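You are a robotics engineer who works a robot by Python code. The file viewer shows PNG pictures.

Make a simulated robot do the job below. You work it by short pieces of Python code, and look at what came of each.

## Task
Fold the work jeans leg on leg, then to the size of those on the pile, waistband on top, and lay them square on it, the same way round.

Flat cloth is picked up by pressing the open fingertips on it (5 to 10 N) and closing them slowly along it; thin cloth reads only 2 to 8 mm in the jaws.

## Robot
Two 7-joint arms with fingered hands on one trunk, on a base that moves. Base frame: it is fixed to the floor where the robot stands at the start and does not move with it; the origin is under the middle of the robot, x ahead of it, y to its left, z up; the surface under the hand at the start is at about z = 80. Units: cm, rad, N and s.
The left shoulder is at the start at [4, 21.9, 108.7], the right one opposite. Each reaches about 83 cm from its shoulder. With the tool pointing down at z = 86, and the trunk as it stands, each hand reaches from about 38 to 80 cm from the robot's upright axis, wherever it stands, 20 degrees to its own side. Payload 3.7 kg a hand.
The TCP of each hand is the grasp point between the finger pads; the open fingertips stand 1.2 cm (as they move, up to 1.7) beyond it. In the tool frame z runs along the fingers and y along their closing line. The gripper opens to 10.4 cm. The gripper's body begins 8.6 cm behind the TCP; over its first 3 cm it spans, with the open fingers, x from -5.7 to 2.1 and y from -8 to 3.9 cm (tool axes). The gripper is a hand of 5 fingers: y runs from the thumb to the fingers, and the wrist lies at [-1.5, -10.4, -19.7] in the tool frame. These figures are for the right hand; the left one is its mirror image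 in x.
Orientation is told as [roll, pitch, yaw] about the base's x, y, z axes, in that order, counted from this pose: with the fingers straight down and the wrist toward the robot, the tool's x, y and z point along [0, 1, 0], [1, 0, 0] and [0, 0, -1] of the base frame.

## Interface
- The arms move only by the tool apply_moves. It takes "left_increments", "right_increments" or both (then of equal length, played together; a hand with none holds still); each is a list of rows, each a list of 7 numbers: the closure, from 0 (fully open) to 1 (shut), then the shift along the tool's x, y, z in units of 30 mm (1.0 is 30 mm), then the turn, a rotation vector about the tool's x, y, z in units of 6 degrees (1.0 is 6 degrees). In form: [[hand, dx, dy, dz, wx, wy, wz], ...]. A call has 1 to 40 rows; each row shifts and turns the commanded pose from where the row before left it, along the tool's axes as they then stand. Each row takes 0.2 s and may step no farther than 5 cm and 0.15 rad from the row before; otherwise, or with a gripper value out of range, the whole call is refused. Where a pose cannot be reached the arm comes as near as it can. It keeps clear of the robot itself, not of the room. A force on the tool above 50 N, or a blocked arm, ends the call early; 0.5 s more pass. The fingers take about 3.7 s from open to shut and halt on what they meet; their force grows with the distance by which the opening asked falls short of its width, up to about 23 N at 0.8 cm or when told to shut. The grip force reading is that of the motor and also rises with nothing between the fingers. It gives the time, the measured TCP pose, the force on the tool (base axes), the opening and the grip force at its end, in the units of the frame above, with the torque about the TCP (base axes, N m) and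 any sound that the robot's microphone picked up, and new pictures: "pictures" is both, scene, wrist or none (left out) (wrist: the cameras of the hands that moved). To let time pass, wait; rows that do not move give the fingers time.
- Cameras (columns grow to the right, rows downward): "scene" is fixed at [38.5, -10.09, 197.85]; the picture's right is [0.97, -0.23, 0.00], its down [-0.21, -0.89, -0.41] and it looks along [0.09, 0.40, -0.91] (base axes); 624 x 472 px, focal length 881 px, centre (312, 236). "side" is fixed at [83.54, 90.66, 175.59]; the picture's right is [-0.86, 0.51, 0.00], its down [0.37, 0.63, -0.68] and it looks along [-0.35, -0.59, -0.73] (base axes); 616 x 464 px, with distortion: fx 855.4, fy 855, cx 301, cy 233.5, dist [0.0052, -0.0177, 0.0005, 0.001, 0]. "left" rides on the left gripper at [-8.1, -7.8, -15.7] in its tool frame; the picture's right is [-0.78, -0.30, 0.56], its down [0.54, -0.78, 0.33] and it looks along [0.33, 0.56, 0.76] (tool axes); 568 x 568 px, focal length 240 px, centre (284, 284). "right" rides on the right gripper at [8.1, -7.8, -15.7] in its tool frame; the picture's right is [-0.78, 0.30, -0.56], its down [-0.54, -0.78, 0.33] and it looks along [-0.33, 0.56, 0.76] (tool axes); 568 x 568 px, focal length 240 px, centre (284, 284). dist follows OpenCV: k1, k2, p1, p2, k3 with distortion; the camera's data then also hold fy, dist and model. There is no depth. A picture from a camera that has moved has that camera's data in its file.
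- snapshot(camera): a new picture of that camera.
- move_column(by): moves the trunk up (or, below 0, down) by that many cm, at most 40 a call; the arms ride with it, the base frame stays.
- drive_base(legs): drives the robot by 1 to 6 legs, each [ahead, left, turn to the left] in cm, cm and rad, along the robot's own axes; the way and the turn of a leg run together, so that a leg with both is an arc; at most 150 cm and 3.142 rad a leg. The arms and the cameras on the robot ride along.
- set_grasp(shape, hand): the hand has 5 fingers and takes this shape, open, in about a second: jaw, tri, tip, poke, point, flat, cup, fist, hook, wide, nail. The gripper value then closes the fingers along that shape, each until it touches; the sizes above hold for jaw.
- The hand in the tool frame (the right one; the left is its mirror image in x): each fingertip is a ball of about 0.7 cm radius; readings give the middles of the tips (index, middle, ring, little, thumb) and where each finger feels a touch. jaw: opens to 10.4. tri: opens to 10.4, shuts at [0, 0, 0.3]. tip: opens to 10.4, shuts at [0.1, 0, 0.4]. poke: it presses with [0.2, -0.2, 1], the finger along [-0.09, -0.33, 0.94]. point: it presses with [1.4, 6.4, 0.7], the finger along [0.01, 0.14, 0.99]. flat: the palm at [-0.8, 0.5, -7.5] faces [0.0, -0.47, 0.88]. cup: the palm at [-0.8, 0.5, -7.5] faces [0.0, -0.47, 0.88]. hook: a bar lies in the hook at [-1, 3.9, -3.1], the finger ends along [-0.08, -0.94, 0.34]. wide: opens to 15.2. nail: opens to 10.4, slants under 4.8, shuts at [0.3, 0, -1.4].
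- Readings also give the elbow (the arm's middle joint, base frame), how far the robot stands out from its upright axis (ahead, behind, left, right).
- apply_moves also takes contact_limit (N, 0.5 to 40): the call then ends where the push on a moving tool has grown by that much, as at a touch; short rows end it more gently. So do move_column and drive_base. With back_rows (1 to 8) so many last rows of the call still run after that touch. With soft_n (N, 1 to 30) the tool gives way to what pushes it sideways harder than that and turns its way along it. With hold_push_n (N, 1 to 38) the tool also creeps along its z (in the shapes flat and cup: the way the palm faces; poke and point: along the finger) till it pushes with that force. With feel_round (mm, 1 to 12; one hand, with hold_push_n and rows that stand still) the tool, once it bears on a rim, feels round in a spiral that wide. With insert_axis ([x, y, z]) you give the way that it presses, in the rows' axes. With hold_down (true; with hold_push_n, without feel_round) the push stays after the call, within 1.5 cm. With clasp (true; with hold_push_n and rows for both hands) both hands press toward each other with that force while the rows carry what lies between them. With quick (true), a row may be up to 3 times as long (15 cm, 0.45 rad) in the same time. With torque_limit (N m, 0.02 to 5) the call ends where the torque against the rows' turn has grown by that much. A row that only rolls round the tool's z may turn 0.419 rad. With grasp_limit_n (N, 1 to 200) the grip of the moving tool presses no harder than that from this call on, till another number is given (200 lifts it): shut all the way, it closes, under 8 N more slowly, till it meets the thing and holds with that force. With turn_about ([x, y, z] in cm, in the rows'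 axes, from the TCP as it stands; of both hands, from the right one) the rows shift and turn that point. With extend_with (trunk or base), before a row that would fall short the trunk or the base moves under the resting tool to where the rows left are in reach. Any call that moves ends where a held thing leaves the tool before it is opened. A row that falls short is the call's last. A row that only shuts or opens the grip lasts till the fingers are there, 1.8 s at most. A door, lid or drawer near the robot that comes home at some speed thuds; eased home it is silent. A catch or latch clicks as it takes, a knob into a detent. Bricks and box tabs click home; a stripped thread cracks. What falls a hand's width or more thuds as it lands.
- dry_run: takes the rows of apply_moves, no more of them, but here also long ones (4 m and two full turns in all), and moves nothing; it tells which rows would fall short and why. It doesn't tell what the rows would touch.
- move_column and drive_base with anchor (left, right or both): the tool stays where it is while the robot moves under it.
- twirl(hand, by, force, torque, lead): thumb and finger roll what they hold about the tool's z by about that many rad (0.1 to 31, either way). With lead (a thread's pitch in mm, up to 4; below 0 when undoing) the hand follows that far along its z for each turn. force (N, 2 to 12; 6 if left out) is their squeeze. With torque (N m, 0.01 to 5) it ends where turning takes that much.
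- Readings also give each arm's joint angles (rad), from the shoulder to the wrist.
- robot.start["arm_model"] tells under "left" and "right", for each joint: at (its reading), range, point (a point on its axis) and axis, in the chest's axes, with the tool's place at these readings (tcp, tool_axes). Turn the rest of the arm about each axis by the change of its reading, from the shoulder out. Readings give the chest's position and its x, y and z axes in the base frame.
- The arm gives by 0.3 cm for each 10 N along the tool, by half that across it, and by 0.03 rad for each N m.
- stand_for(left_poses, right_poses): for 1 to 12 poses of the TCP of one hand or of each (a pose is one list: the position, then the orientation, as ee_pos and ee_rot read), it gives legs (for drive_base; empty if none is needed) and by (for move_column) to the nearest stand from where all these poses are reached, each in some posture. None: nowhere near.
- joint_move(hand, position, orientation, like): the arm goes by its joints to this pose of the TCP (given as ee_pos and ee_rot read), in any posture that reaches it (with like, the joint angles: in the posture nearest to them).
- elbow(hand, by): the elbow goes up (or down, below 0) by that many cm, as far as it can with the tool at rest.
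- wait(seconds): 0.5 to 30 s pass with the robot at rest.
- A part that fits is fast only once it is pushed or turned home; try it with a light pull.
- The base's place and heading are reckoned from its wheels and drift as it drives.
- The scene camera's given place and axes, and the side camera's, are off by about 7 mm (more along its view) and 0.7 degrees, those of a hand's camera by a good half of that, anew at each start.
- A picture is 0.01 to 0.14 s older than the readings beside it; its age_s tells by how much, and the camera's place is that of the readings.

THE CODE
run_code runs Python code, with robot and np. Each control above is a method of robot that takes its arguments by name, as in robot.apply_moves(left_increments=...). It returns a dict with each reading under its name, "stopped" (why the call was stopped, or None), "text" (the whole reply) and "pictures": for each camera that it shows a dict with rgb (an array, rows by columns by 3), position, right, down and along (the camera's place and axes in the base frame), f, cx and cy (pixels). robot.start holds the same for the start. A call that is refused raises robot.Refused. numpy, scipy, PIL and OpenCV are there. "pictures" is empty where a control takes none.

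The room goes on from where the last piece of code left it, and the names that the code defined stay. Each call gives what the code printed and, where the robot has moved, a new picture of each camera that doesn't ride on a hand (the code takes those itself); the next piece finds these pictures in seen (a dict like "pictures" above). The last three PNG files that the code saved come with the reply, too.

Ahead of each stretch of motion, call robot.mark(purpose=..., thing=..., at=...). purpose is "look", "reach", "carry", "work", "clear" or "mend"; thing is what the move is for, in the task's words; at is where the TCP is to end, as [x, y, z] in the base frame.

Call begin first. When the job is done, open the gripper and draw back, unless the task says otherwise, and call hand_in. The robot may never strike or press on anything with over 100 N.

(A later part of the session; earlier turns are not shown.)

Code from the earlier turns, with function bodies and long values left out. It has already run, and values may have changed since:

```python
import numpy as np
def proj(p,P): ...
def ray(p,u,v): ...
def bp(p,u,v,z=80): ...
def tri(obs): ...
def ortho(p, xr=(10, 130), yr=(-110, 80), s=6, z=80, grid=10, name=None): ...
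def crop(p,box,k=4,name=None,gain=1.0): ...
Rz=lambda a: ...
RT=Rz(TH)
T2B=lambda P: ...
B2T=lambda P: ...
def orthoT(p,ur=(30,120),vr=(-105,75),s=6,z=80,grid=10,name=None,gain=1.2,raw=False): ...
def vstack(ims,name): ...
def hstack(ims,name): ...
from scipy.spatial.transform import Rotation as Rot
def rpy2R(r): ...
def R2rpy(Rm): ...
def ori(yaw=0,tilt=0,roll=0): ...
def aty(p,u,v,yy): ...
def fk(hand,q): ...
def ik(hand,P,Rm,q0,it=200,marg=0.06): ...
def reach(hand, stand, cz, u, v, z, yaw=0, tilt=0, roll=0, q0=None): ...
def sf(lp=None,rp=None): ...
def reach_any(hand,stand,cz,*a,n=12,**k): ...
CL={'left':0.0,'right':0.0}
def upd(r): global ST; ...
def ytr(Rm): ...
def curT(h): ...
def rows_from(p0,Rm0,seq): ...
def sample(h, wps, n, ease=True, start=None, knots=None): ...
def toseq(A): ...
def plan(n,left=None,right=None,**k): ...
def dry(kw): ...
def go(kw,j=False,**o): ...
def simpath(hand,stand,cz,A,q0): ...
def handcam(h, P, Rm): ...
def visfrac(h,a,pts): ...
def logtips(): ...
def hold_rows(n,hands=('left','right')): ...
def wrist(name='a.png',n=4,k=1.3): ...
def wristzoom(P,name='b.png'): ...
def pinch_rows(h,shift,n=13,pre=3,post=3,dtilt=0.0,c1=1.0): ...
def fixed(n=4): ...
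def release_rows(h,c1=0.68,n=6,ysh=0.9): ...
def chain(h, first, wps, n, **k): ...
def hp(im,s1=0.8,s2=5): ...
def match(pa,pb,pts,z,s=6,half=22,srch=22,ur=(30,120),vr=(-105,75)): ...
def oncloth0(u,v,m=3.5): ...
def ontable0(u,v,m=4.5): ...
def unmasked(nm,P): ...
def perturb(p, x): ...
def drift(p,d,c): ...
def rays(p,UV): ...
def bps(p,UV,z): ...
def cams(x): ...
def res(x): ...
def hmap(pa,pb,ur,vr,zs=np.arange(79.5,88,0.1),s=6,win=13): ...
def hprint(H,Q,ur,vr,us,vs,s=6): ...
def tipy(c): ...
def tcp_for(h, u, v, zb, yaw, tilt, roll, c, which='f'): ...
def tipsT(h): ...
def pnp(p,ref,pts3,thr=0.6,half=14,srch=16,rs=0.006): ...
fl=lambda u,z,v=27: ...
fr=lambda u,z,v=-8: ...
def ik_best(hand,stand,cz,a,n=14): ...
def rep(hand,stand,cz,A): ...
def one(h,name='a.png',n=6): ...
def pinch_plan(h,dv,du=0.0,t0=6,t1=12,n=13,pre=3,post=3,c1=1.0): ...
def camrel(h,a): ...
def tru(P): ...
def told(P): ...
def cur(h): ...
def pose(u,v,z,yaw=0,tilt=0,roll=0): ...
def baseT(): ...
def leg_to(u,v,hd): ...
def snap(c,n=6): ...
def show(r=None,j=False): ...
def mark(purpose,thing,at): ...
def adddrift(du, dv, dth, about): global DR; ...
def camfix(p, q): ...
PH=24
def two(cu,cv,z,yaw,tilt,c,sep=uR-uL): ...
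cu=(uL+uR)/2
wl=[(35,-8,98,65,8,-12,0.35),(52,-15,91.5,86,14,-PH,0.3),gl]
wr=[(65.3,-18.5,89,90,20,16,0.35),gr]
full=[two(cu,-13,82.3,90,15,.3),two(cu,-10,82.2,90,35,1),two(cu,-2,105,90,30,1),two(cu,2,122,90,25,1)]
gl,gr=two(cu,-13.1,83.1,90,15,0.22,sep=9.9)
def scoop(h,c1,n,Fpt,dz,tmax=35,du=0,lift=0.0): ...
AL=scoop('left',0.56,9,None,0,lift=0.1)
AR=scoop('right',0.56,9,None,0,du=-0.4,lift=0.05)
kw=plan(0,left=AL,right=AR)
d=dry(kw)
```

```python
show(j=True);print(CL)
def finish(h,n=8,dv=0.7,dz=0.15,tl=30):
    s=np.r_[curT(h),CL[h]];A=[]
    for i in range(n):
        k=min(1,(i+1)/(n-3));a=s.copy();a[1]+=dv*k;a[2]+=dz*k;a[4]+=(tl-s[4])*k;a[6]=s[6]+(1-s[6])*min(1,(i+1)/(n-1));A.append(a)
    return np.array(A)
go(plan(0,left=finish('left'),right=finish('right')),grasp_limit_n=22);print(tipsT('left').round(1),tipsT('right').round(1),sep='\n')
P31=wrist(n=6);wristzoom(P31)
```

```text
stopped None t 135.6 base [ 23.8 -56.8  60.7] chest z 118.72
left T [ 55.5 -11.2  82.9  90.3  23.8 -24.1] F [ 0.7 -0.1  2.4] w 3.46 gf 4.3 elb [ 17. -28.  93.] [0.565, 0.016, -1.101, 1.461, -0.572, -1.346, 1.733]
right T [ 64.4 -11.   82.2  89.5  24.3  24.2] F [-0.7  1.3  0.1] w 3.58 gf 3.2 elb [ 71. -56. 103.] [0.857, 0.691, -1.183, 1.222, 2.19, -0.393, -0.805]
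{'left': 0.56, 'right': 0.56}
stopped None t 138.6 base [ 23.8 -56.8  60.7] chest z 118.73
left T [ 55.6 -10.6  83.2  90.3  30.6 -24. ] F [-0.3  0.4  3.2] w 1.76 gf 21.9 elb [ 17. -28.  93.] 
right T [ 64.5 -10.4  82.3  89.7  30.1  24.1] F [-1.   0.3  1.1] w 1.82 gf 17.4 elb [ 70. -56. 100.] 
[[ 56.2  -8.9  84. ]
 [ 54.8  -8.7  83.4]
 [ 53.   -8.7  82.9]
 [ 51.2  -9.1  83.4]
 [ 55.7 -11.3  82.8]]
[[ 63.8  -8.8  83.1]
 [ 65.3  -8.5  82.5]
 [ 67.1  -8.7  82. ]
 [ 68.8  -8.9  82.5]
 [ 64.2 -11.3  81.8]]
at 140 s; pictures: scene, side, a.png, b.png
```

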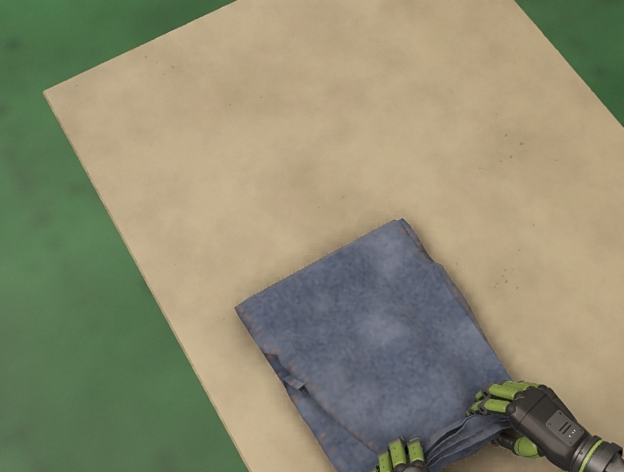

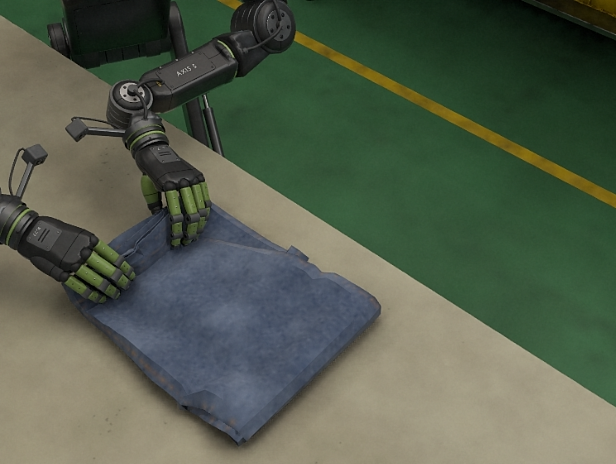

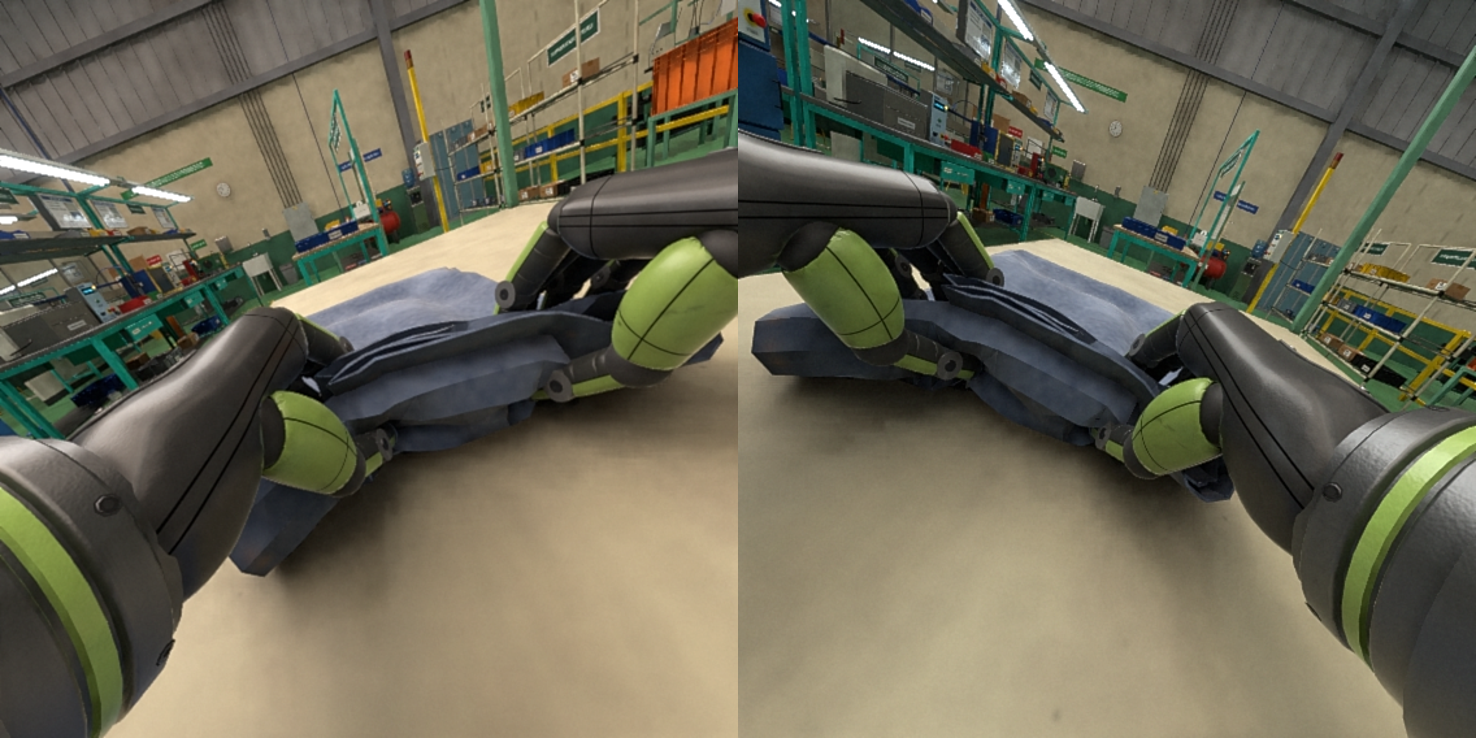

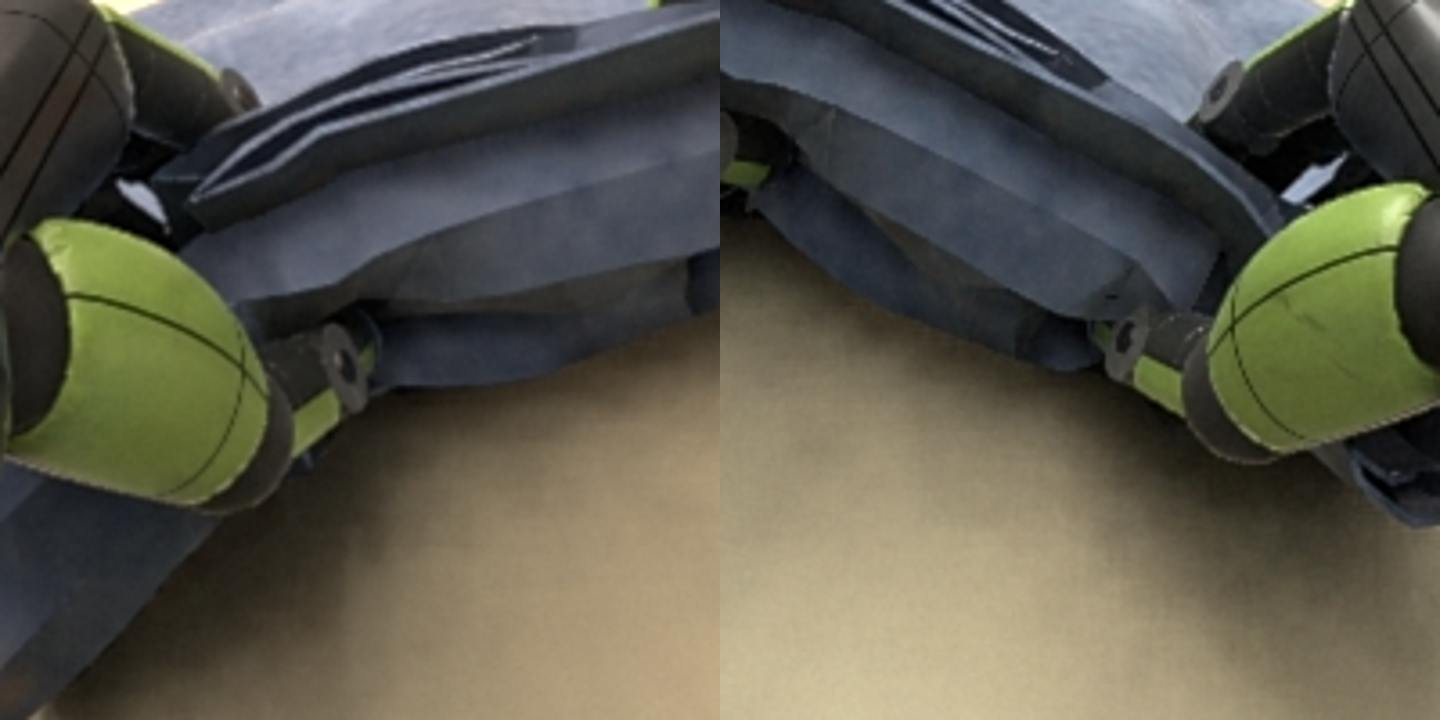

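```python
def setrig(yaw,tilt):
    global RIG,CEN
    (pl_,Rl),(pr_,Rr)=cur('left'),cur('right');c=(pl_+pr_)/2;Rc=ori(yaw,tilt,0)
    RIG={'left':(Rc.T@(pl_-c),Rc.T@Rl),'right':(Rc.T@(pr_-c),Rc.T@Rr)}
def center():
    (pl_,Rl),(pr_,Rr)=cur('left'),cur('right')
    Rc=Rot.from_matrix([Rl@RIG['left'][1].T,Rr@RIG['right'][1].T]).mean().as_matrix()
    return np.r_[B2T((pl_+pr_)/2),ytr(Rc),1.0]
def plan2(n,wps,**k):
    A=sample('left',[list(w)+[0,1][len(w)-5:] for w in wps],n,start=center(),**k);kw={}
    for h in('left','right'):
        seq=[(T2B(a[:3])+ori(*a[3:6])@RIG[h][0],ori(*a[3:6])@RIG[h][1],a[6]) for a in A]
        rows=rows_from(*cur(h),seq);kw[h+'_increments']=rows
        a=np.array(rows);ms,mr=np.linalg.norm(a[:,1:4],axis=1).max()*3,np.linalg.norm(a[:,4:],axis=1).max()*np.radians(6)
        if ms>4.95 or mr>0.149: print('TOO BIG',h,ms,mr)
    return kw
setrig(90,30);print(center().round(1))
mark('carry','folded work jeans',[63,-63,88.5])
kw=plan2(12,[(60,-9.5,88,90,30),(60,-4,100,90,27)]);d=dry(kw)
if 'every row' in d['text']:
    go(kw,j=True);P32=wrist(n=4)
```

```text
[ 60.  -10.5  82.7  90.   30.    0.    1. ]
DRY: every row is in reach
left fingertips at the last pose, as now bent (base frame): [[54.8, 13.7, 100.9], [53.2, 13.6, 100.3], [51.8, 13.0, 99.7], [49.9, 12.1, 100.2], [54.9, 11.2, 99.9]]
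right fingertips at the last pose, as now bent (base frame): [[62.0, 15.7, 100.2], [63.4, 16.2, 99.6], [65.0, 16.6, 99.1], [66.8, 16.8, 99.6], [63.0, 13.5, 99.1]]
stopped None t 142.4 base [ 23.8 -56.8  60.7] chest z 118.65
left T [ 55.6  -4.  100.2  89.9  27.5 -23.8] F [-0.1  0.8 -3.9] w 1.37 gf 22.2 elb [ 19. -22.  98.] [0.833, 0.026, -0.904, 1.625, -0.354, -1.501, 1.393]
right T [64.4 -3.8 99.6 89.8 26.8 24.2] F [-0.1  0.7 -2.1] w 1.46 gf 21.6 elb [ 73. -51. 113.] [1.332, 0.665, -1.424, 1.244, 2.1, -0.435, -0.37]
at 143 s; pictures: scene, side, a.png
```

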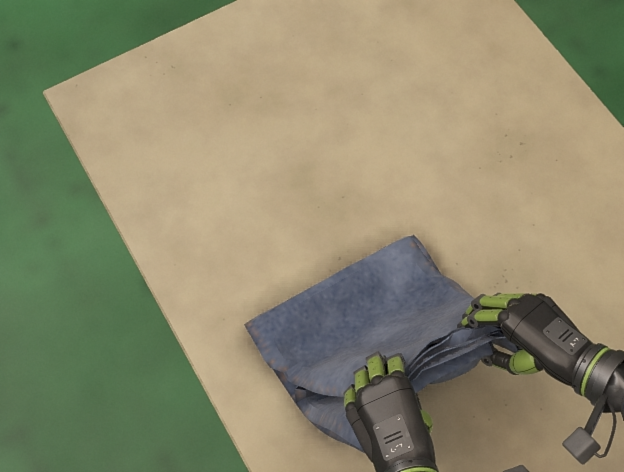

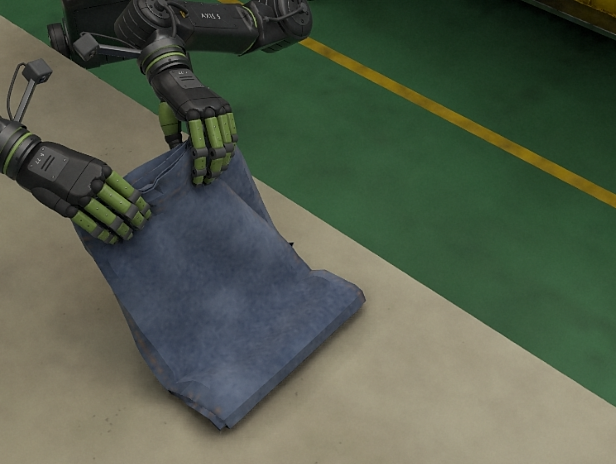

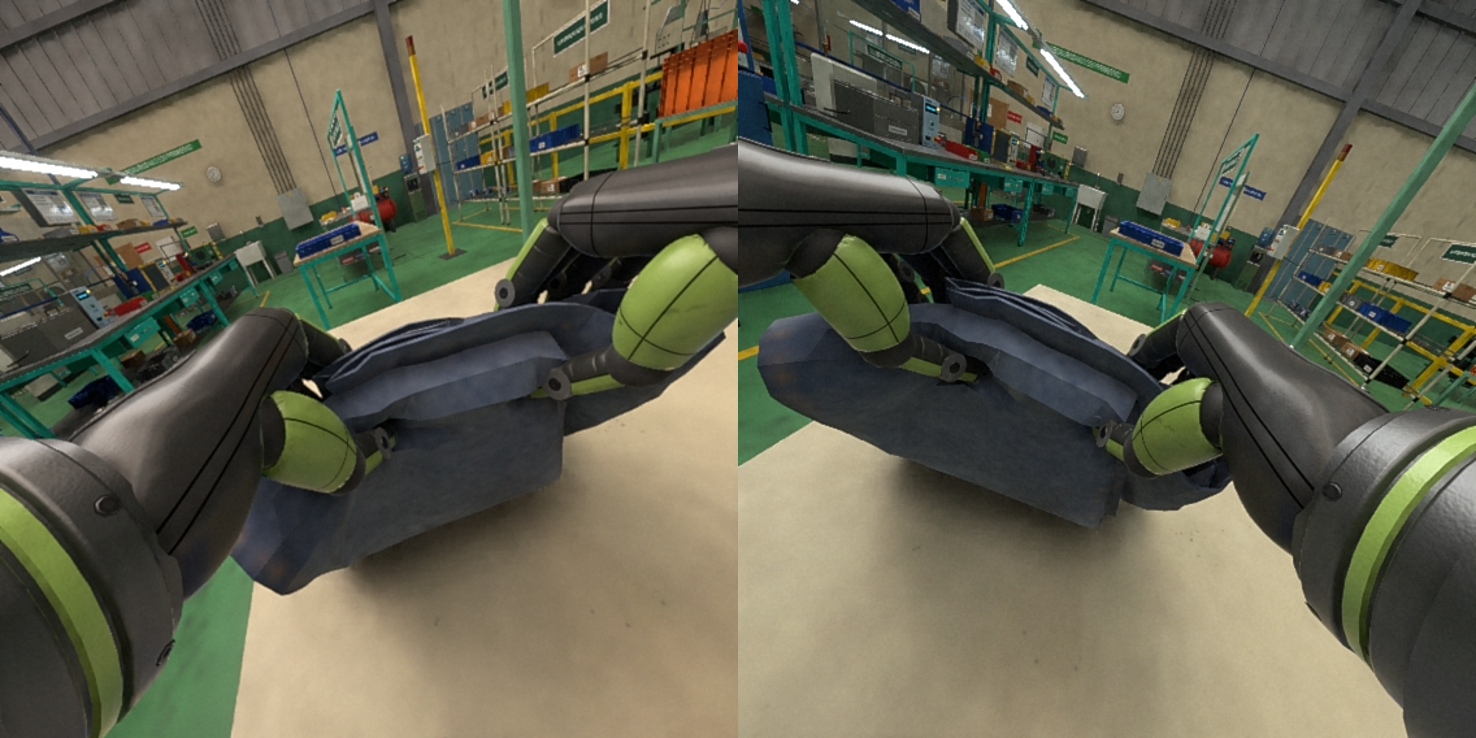

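```python
b=baseT();hd=np.radians(b[2]);tg=b[:2]+62*np.array([np.cos(hd),np.sin(hd)])
kw=plan2(22,[(60,1,112,90,20),(58.5,0.5,120,83,15),(tg[0],tg[1],123,b[2],12)]);d=dry(kw)
if 'every row' in d['text']:
    go(kw,j=True);upd(robot.wait(seconds=0.5));P33=wrist(n=4);F33=fixed(3)
    hstack([crop(F33['scene'],(250,200,624,472),2,gain=1.4),crop(F33['side'],(0,0,400,300),1.8,gain=1.8)],'b.png')
```

```text
DRY: every row is in reach
left fingertips at the last pose, as now bent (base frame): [[49.5, 15.4, 123.6], [48.1, 15.8, 123.0], [46.4, 15.7, 122.6], [44.5, 16.3, 123.0], [48.5, 13.1, 123.2]]
right fingertips at the last pose, as now bent (base frame): [[57.0, 13.2, 122.8], [58.4, 12.8, 122.1], [59.8, 12.0, 121.6], [61.6, 11.6, 122.2], [56.7, 10.7, 122.4]]
stopped None t 147.8 base [ 23.8 -56.8  60.7] chest z 118.65
left T [ 50.3  -0.3 123.3  61.2  12.4 -24.3] F [ 0.1 -1.3 -4.3] w 1.02 gf 21.9 elb [ 16. -12. 117.] [1.447, 0.269, -0.637, 1.456, 0.787, -1.564, 0.874]
right T [ 57.9  -5.  122.5  60.3  12.6  23.9] F [-1.7  1.6 -2.3] w 1.37 gf 21.9 elb [ 68. -50. 136.] [2.222, 0.489, -1.937, 1.482, 1.564, -0.792, 1.23]
at 149 s; pictures: scene, side, a.png, b.png
```

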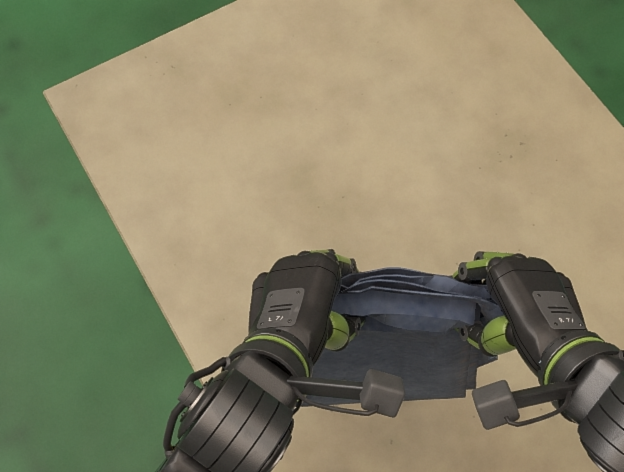

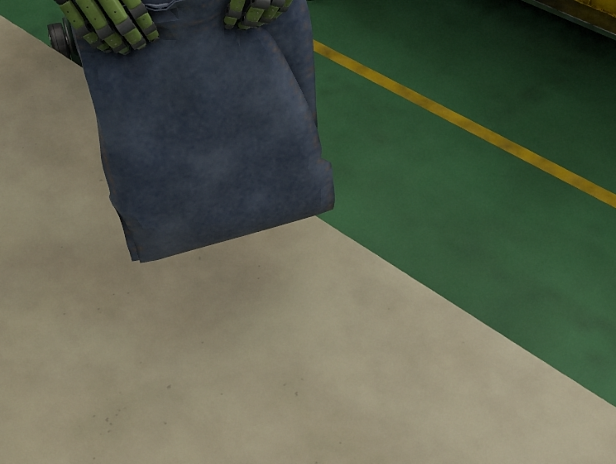

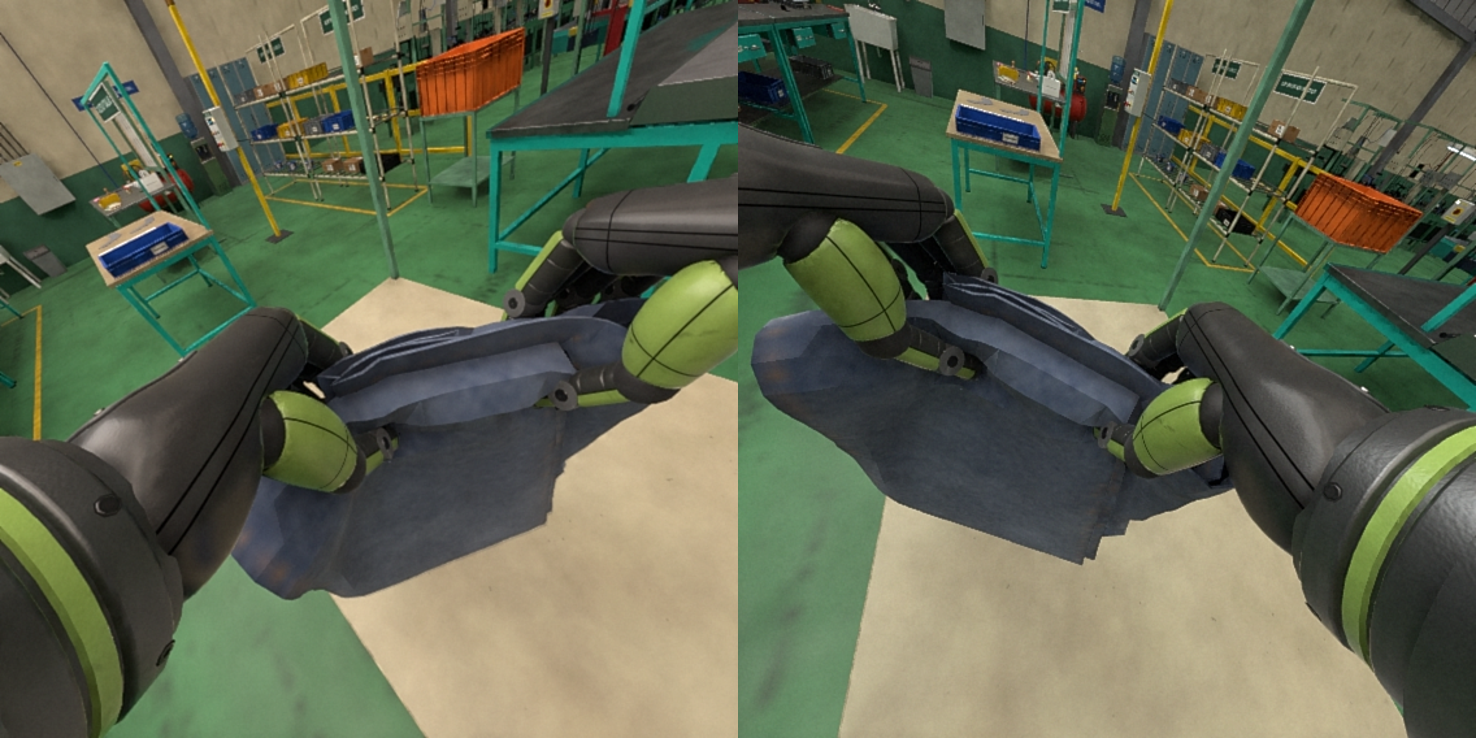

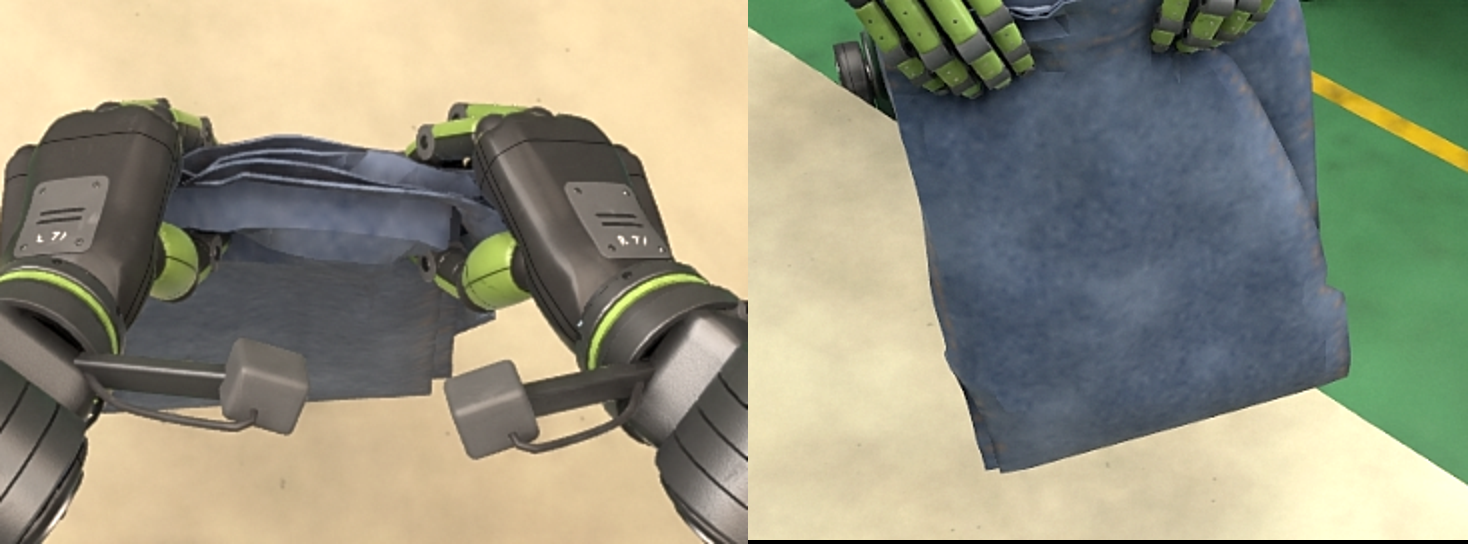

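```python
Xa,e=tri([(F33['scene'],465.5,396.5),(F33['side'],139,262)]);print(B2T(Xa).round(1),e)
Xb,e=tri([(P33['left'],545/1.3,523/1.3),(P33['right'],(1083-738)/1.3,563/1.3)]);print(B2T(Xb).round(1),e)
Xc,e=tri([(F33['side'],333,208),(P33['right'],(905-738)/1.3,503/1.3)]);print(B2T(Xc).round(1),e)
c=center();Rm=Rz(-np.radians(c[3]))
for X_ in (Xa,Xb,Xc): print('rel (ahead,left,up)',(Rm@(B2T(X_)-c[:3])).round(1))
```

```text
[63.8 -6.2 87.2] [array([-0.8, -0.1]), array([-0.8,  0.1])]
[61.8 -8.3 95.2] [array([0.2, 0.5]), array([ 0.2, -0.4])]
[39.   6.3 86.9] [array([-6.6,  3.6]), array([-5.6, -2.6])]
rel (ahead,left,up) [  1.6 -10.3 -35.7]
rel (ahead,left,up) [ -1.1  -9.5 -27.7]
rel (ahead,left,up) [  0.4  17.5 -36.1]
at 149 s; pictures: none, as the robot has not moved
```

```python
def onplane(p,u,v,ahead):
    o=Rm@(B2T(p['position'])-c[:3]);d=Rm@B2T(ray(p,u,v));return (o+d*(ahead-o[0])/d[0]).round(1)
for ah in (-2,-1,0,1,2):
    print(ah,'side',onplane(F33['side'],139,262,ah),onplane(F33['side'],333,208,ah),'scene',onplane(F33['scene'],465.5,396.5,ah),'L',onplane(P33['left'],545/1.3,523/1.3,ah),'R',onplane(P33['right'],(1083-738)/1.3,563/1.3,ah))
```

```text
-2 side [ -2.   -9.9 -39.7] [ -2.   19.5 -38.3] scene [ -2.   -7.9 -21.2] L [ -2.   -8.2 -23.4] R [ -2.   -9.1 -24.5]
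-1 side [ -1.  -10.  -38.6] [ -1.   19.1 -37.2] scene [ -1.   -8.6 -25.2] L [ -1.   -9.6 -27.9] R [ -1.   -9.6 -28.4]
0 side [  0.  -10.1 -37.5] [  0.   18.7 -36.2] scene [  0.   -9.3 -29.2] L [  0.  -10.9 -32.4] R [  0.  -10.1 -32.3]
1 side [  1.  -10.1 -36.4] [  1.   18.2 -35.1] scene [  1.   -9.9 -33.2] L [  1.  -12.3 -36.9] R [  1.  -10.7 -36.1]
2 side [  2.  -10.2 -35.3] [  2.   17.8 -34. ] scene [  2.  -10.6 -37.2] L [  2.  -13.7 -41.4] R [  2.  -11.2 -40. ]
at 149 s; pictures: none, as the robot has not moved
```

```python
lg=leg_to(13,-63,0);print(lg)
upd(robot.drive_base(legs=[lg]));show(j=True);print(center().round(1))
upd(robot.wait(seconds=1.0))
P34=wrist(n=8)
hstack([orthoT(P34['left'],s=7,ur=(30,125),vr=(-115,-15),z=80.2,grid=5,gain=1.3),orthoT(P34['right'],s=7,ur=(30,125),vr=(-115,-15),z=80.2,grid=5,gain=1.3)],'b.png')
hstack([orthoT(P34['left'],s=13,ur=(50,100),vr=(-87,-37),z=85.4,grid=5,gain=1.6),orthoT(P34['right'],s=13,ur=(50,100),vr=(-87,-37),z=85.4,grid=5,gain=1.6)],'c.png')
```

```text
[-13.075355400690638, 0.1042237286930894, -1.058818606078842]
stopped None t 153.0 base [ 13.4 -63.    1.4] chest z 118.64
left T [ 74.9 -56.8 123.3   2.1  12.4 -24.3] F [-1.2 -0.4 -4.4] w 0.9 gf 22.1 elb [ 47. -33. 116.] [1.447, 0.269, -0.637, 1.456, 0.787, -1.566, 0.876]
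right T [ 74.8 -65.7 122.6   1.1  12.5  23.9] F [ 0.6  1.7 -2.1] w 1.33 gf 22.3 elb [ 41. -97. 136.] [2.22, 0.487, -1.936, 1.478, 1.569, -0.794, 1.223]
[ 74.9 -61.3 123.    1.6  12.1  -0.3   1. ]
at 155 s; pictures: scene, side, a.png, b.png, c.png
```

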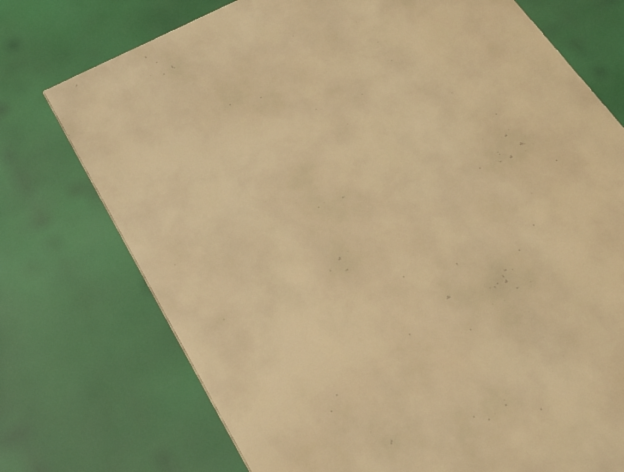

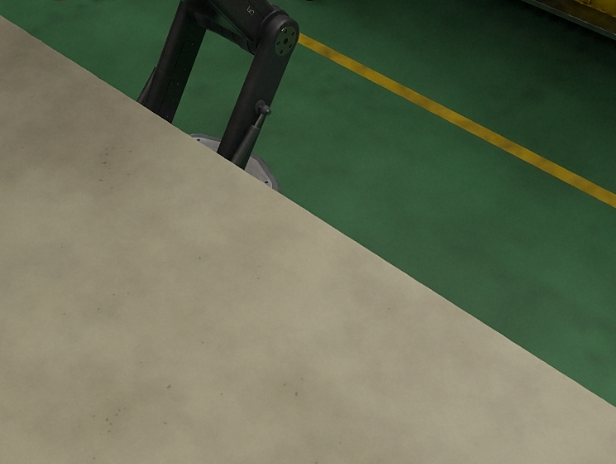

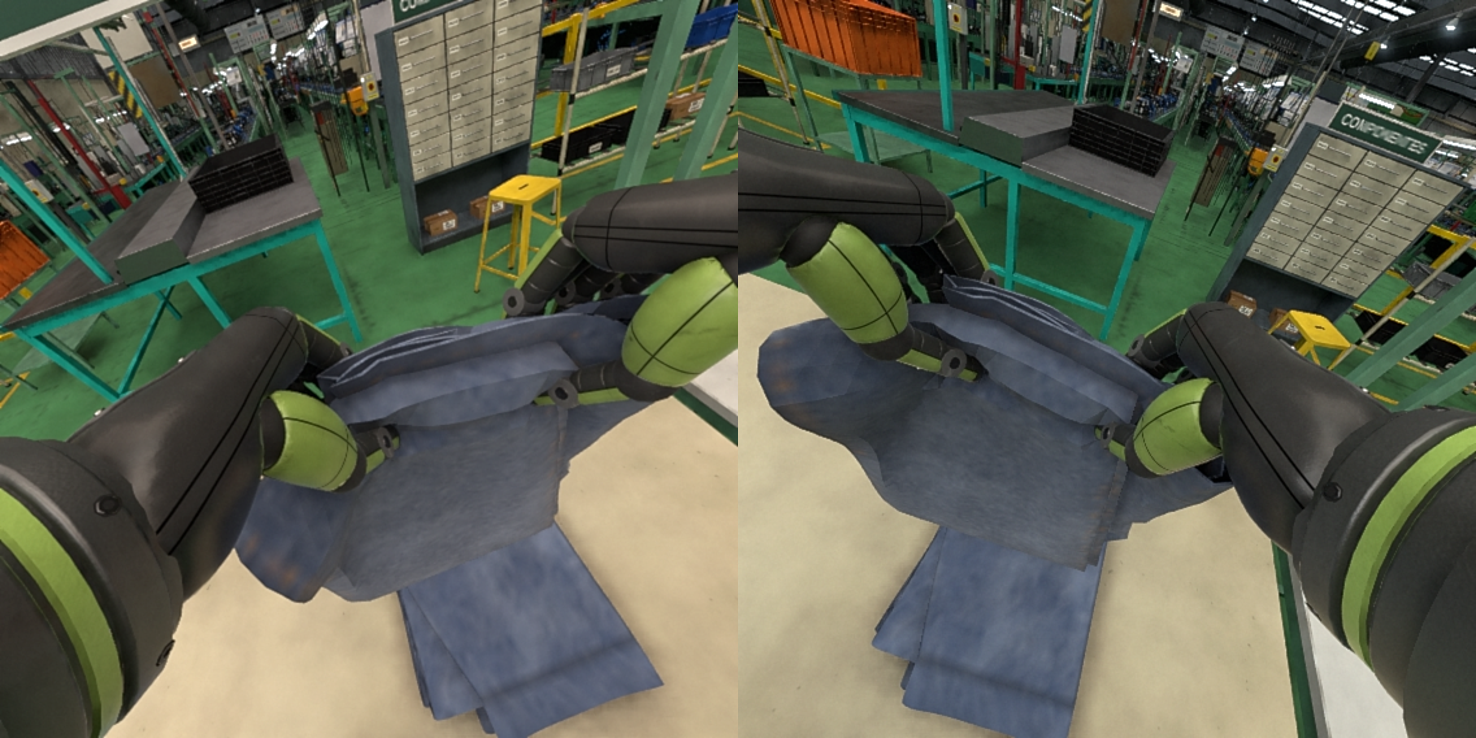

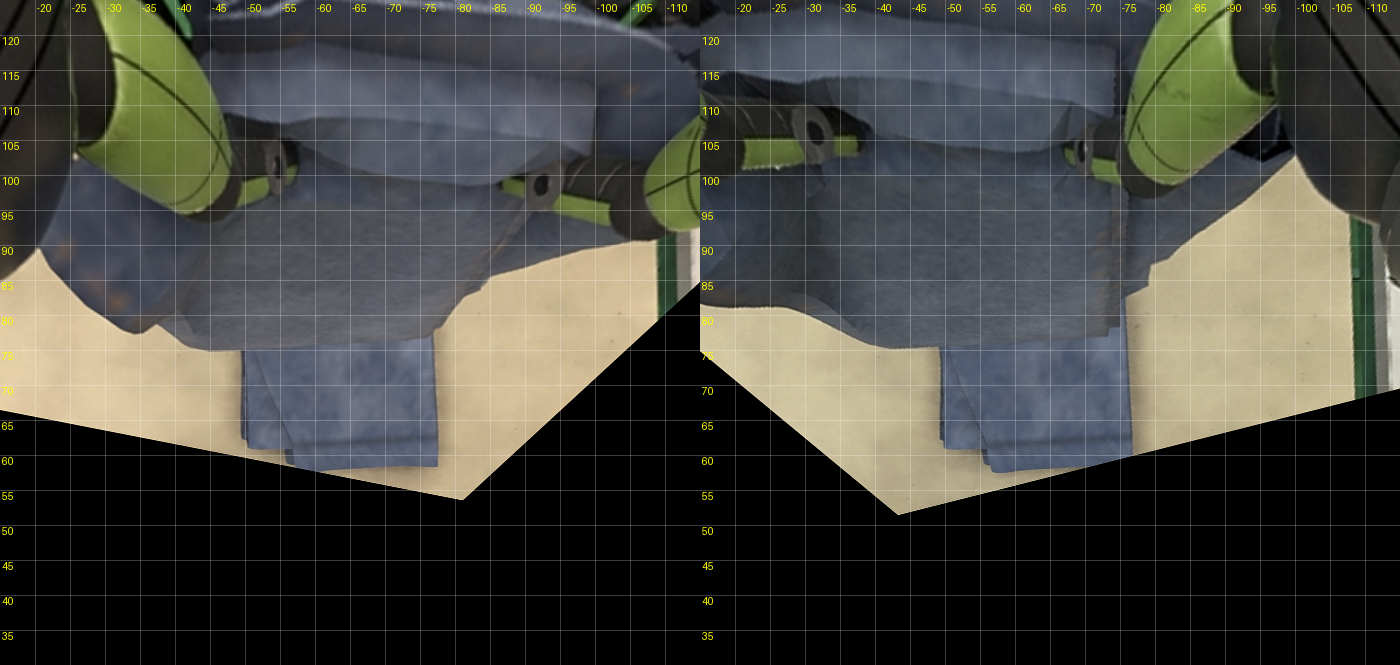

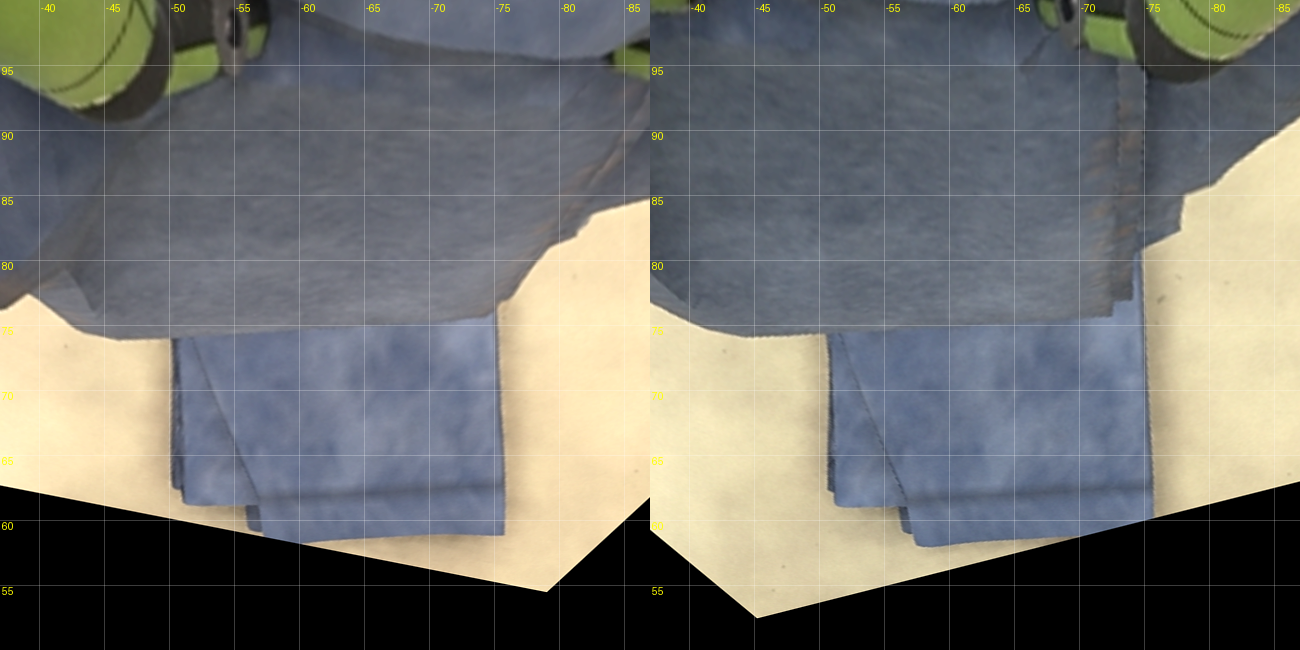

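```python
# level the two grips a little (the right one was taken 0.45 cm lower)
Rc=ori(*center()[3:6]);dz=Rc.T@np.array([0,0,0.15])
RIG0={k:(v[0].copy(),v[1].copy()) for k,v in RIG.items()}
RIG={'left':(RIG0['left'][0]-dz,RIG0['left'][1]),'right':(RIG0['right'][0]+dz,RIG0['right'][1])}
for ut,tl in ((95,40),(94,38),(92,35)):
    print(ut,tl);dry(plan2(36,[(87,-63,123,1.2,28),(ut,-63,121,1.2,tl),(ut-2,-63,117,1.2,tl),(78,-63.5,106,1.5,35),(63,-64,89,1.7,35)]))
```

```text
95 40
DRY: every row is in reach
left fingertips at the last pose, as now bent (base frame): [[77.2, -40.2, 90.1], [77.0, -38.8, 89.5], [76.3, -37.2, 89.1], [75.6, -35.5, 89.4], [75.2, -40.6, 88.8]]
right fingertips at the last pose, as now bent (base frame): [[79.6, -47.5, 89.5], [80.3, -48.8, 88.9], [80.7, -50.6, 88.3], [80.9, -52.4, 88.8], [77.9, -48.8, 88.1]]
94 38
DRY: every row is in reach
left fingertips at the last pose, as now bent (base frame): [[77.2, -40.2, 90.2], [77.0, -38.8, 89.5], [76.3, -37.2, 89.1], [75.6, -35.5, 89.4], [75.2, -40.6, 88.8]]
right fingertips at the last pose, as now bent (base frame): [[79.6, -47.5, 89.5], [80.3, -48.8, 89.0], [80.6, -50.6, 88.3], [80.9, -52.4, 88.8], [77.9, -48.8, 88.1]]
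92 35
DRY: every row is in reach
left fingertips at the last pose, as now bent (base frame): [[77.2, -40.2, 90.1], [77.0, -38.7, 89.5], [76.3, -37.2, 89.1], [75.6, -35.4, 89.4], [75.2, -40.5, 88.8]]
right fingertips at the last pose, as now bent (base frame): [[79.6, -47.5, 89.6], [80.3, -48.8, 89.0], [80.6, -50.6, 88.3], [80.9, -52.4, 88.9], [77.9, -48.8, 88.2]]
at 155 s; pictures: scene, side
```

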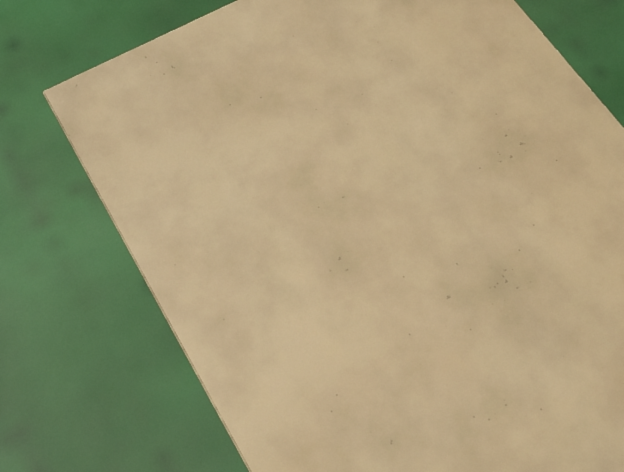

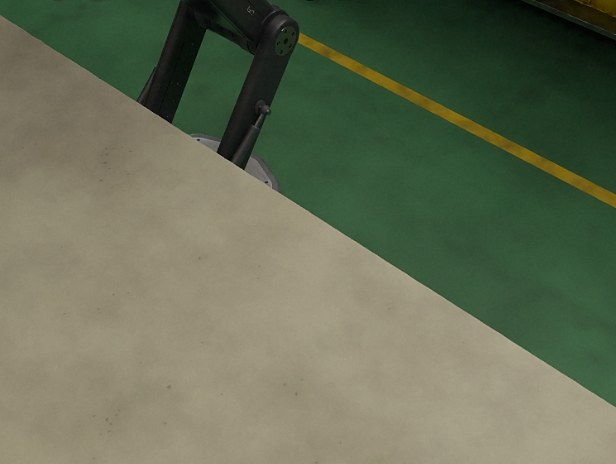

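```python
kw=plan2(16,[(87,-62.8,123,1.0,26),(94.8,-63.1,121.8,0.6,37)]);d=dry(kw)
if 'every row' in d['text']:
    go(kw,j=True);print(center().round(1))
    upd(robot.wait(seconds=0.8));show()
    P35=wrist(n=8)
    hstack([orthoT(P35['left'],s=13,ur=(65,115),vr=(-87,-37),z=85.4,grid=5,gain=1.6),orthoT(P35['right'],s=13,ur=(65,115),vr=(-87,-37),z=85.4,grid=5,gain=1.6)],'b.png')
```

```text
DRY: every row is in reach
left fingertips at the last pose, as now bent (base frame): [[107.7, -31.2, 123.0], [107.6, -29.7, 122.4], [106.9, -28.2, 122.0], [106.2, -26.4, 122.2], [105.8, -31.5, 121.6]]
right fingertips at the last pose, as now bent (base frame): [[110.0, -38.5, 122.5], [110.7, -39.9, 121.9], [111.0, -41.6, 121.2], [111.2, -43.4, 121.8], [108.3, -39.8, 121.0]]
stopped None t 158.6 base [ 13.4 -63.    1.4] chest z 118.73
left T [ 95.  -58.7 122.1   0.8  37.6 -23.8] F [-1.2 -2.1 -4. ] w 0.76 gf 22.0 elb [ 48. -42. 121.] [1.58, -0.033, -0.641, 0.466, 0.731, -0.585, 0.302]
right T [ 95.2 -67.5 121.5   0.3  36.6  24.3] F [ 0.2  4.  -3. ] w 1.23 gf 22.0 elb [ 49. -87. 126.] [1.801, 0.162, -1.744, 0.569, 1.593, -0.349, 0.56]
[ 95.1 -63.1 121.8   0.6  36.7   0.2   1. ]
stopped None t 159.9 base [ 13.4 -63.    1.4] chest z 118.73
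left T [ 94.9 -58.7 122.1   0.8  37.5 -23.8] F [-1.2 -1.7 -4.2] w 0.76 gf 21.4 elb [ 48. -42. 121.] 
right T [ 95.1 -67.5 121.5   0.7  36.9  23.9] F [ 0.2  3.7 -2.8] w 1.22 gf 22.0 elb [ 49. -87. 126.]
at 161 s; pictures: scene, side, a.png, b.png
```

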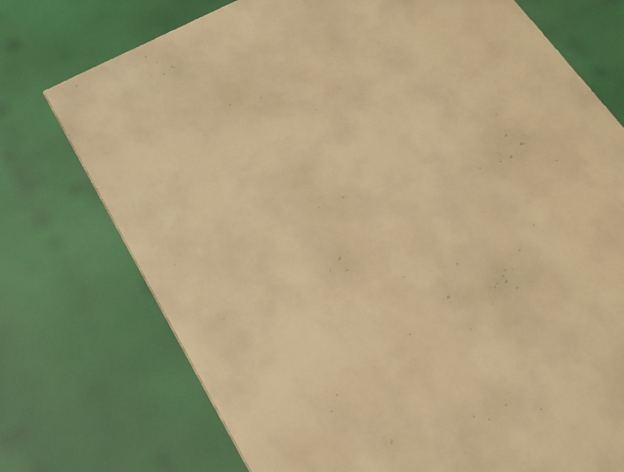

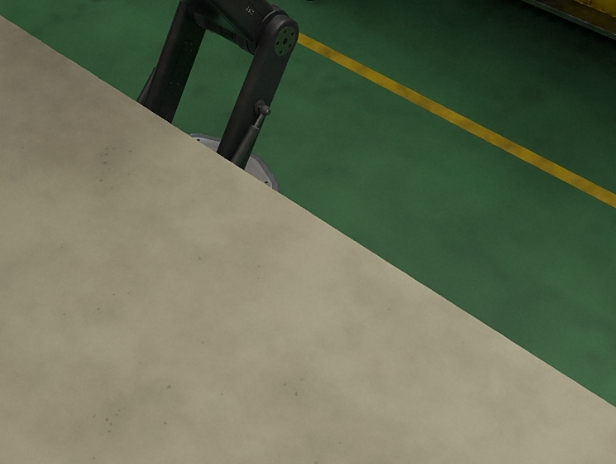

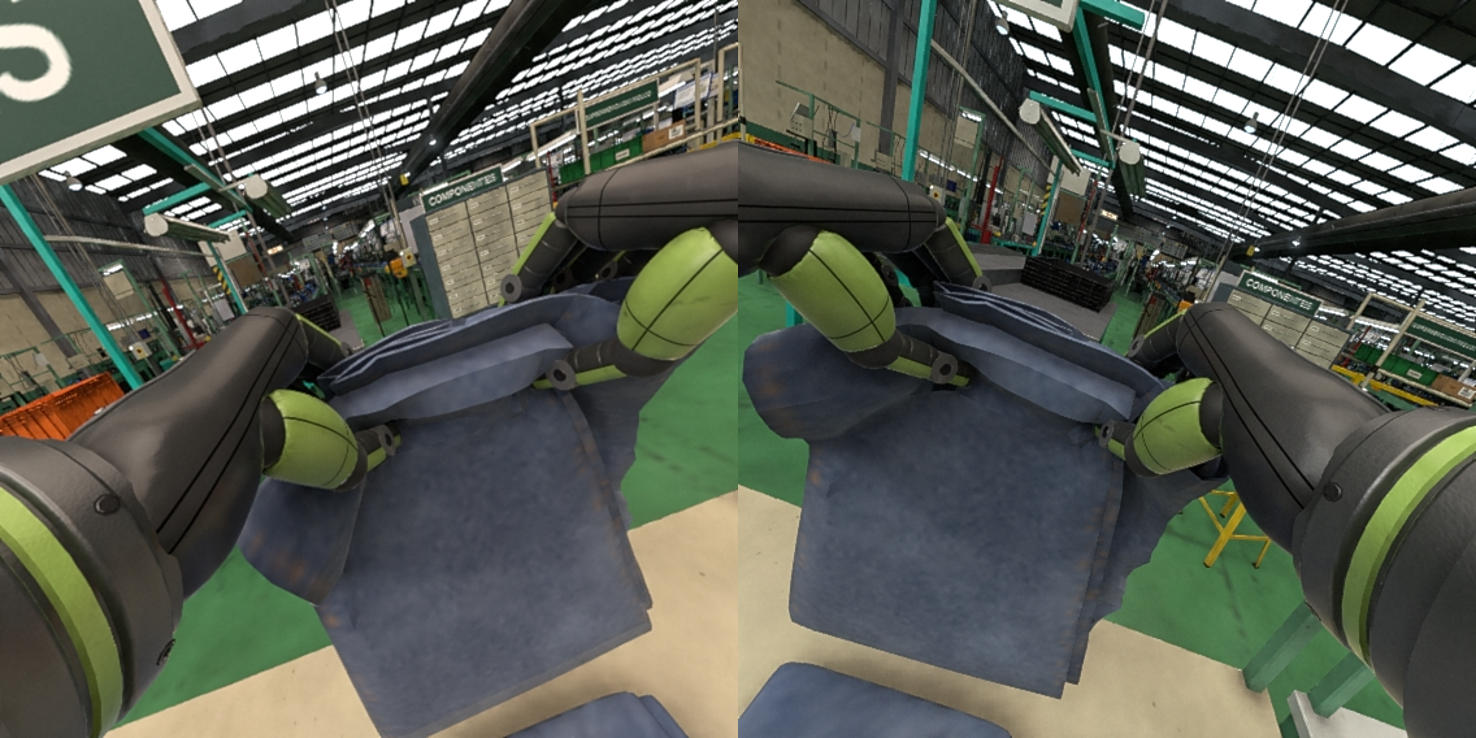

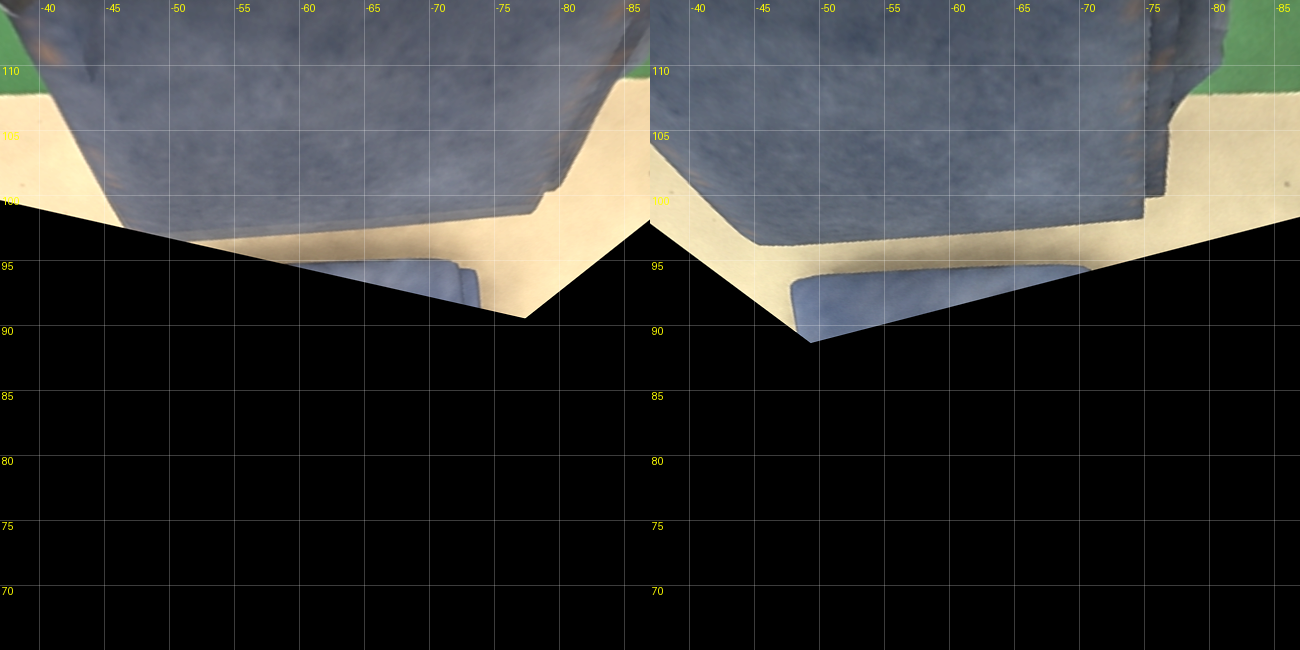

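```python
kw=plan2(22,[(92.6,-63.1,119.6,0.4,34),(86,-63.2,115.2,0.6,31),(78,-63.5,108.2,1.0,29),(70.5,-63.7,100.3,1.3,28)]);d=dry(kw)
if 'every row' in d['text']:
    go(kw,j=True);print(center().round(1))
    P36=wrist(n=8)
    hstack([orthoT(P36['left'],s=13,ur=(50,100),vr=(-87,-37),z=85.4,grid=5,gain=1.9),orthoT(P36['right'],s=13,ur=(50,100),vr=(-87,-37),z=85.4,grid=5,gain=1.9)],'b.png')
```

```text
DRY: every row is in reach
left fingertips at the last pose, as now bent (base frame): [[84.3, -38.2, 101.1], [84.0, -36.6, 100.5], [83.3, -35.1, 100.1], [82.5, -33.3, 100.4], [82.1, -38.6, 100.2]]
right fingertips at the last pose, as now bent (base frame): [[86.7, -45.1, 100.6], [87.2, -46.6, 100.0], [87.4, -48.3, 99.3], [87.7, -50.1, 99.9], [84.7, -46.3, 99.5]]
stopped None t 165.3 base [ 13.4 -63.    1.4] chest z 118.59
left T [ 70.1 -59.2 100.6   1.8  28.5 -24.3] F [-0.9  1.1 -2. ] w 0.76 gf 22.0 elb [ 37. -29.  98.] [0.73, 0.421, -0.784, 1.96, 0.173, -1.103, 1.072]
right T [ 70.4 -68.  100.    0.6  28.7  24.2] F [ 0.2  0.2 -1.5] w 1.01 gf 22.3 elb [  43. -104.  118.] [1.564, 0.74, -1.845, 1.984, 0.136, -0.878, 2.002]
[ 70.2 -63.6 100.3   1.2  28.2  -0.1   1. ]
at 177 s; pictures: scene, side, a.png, b.png
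```

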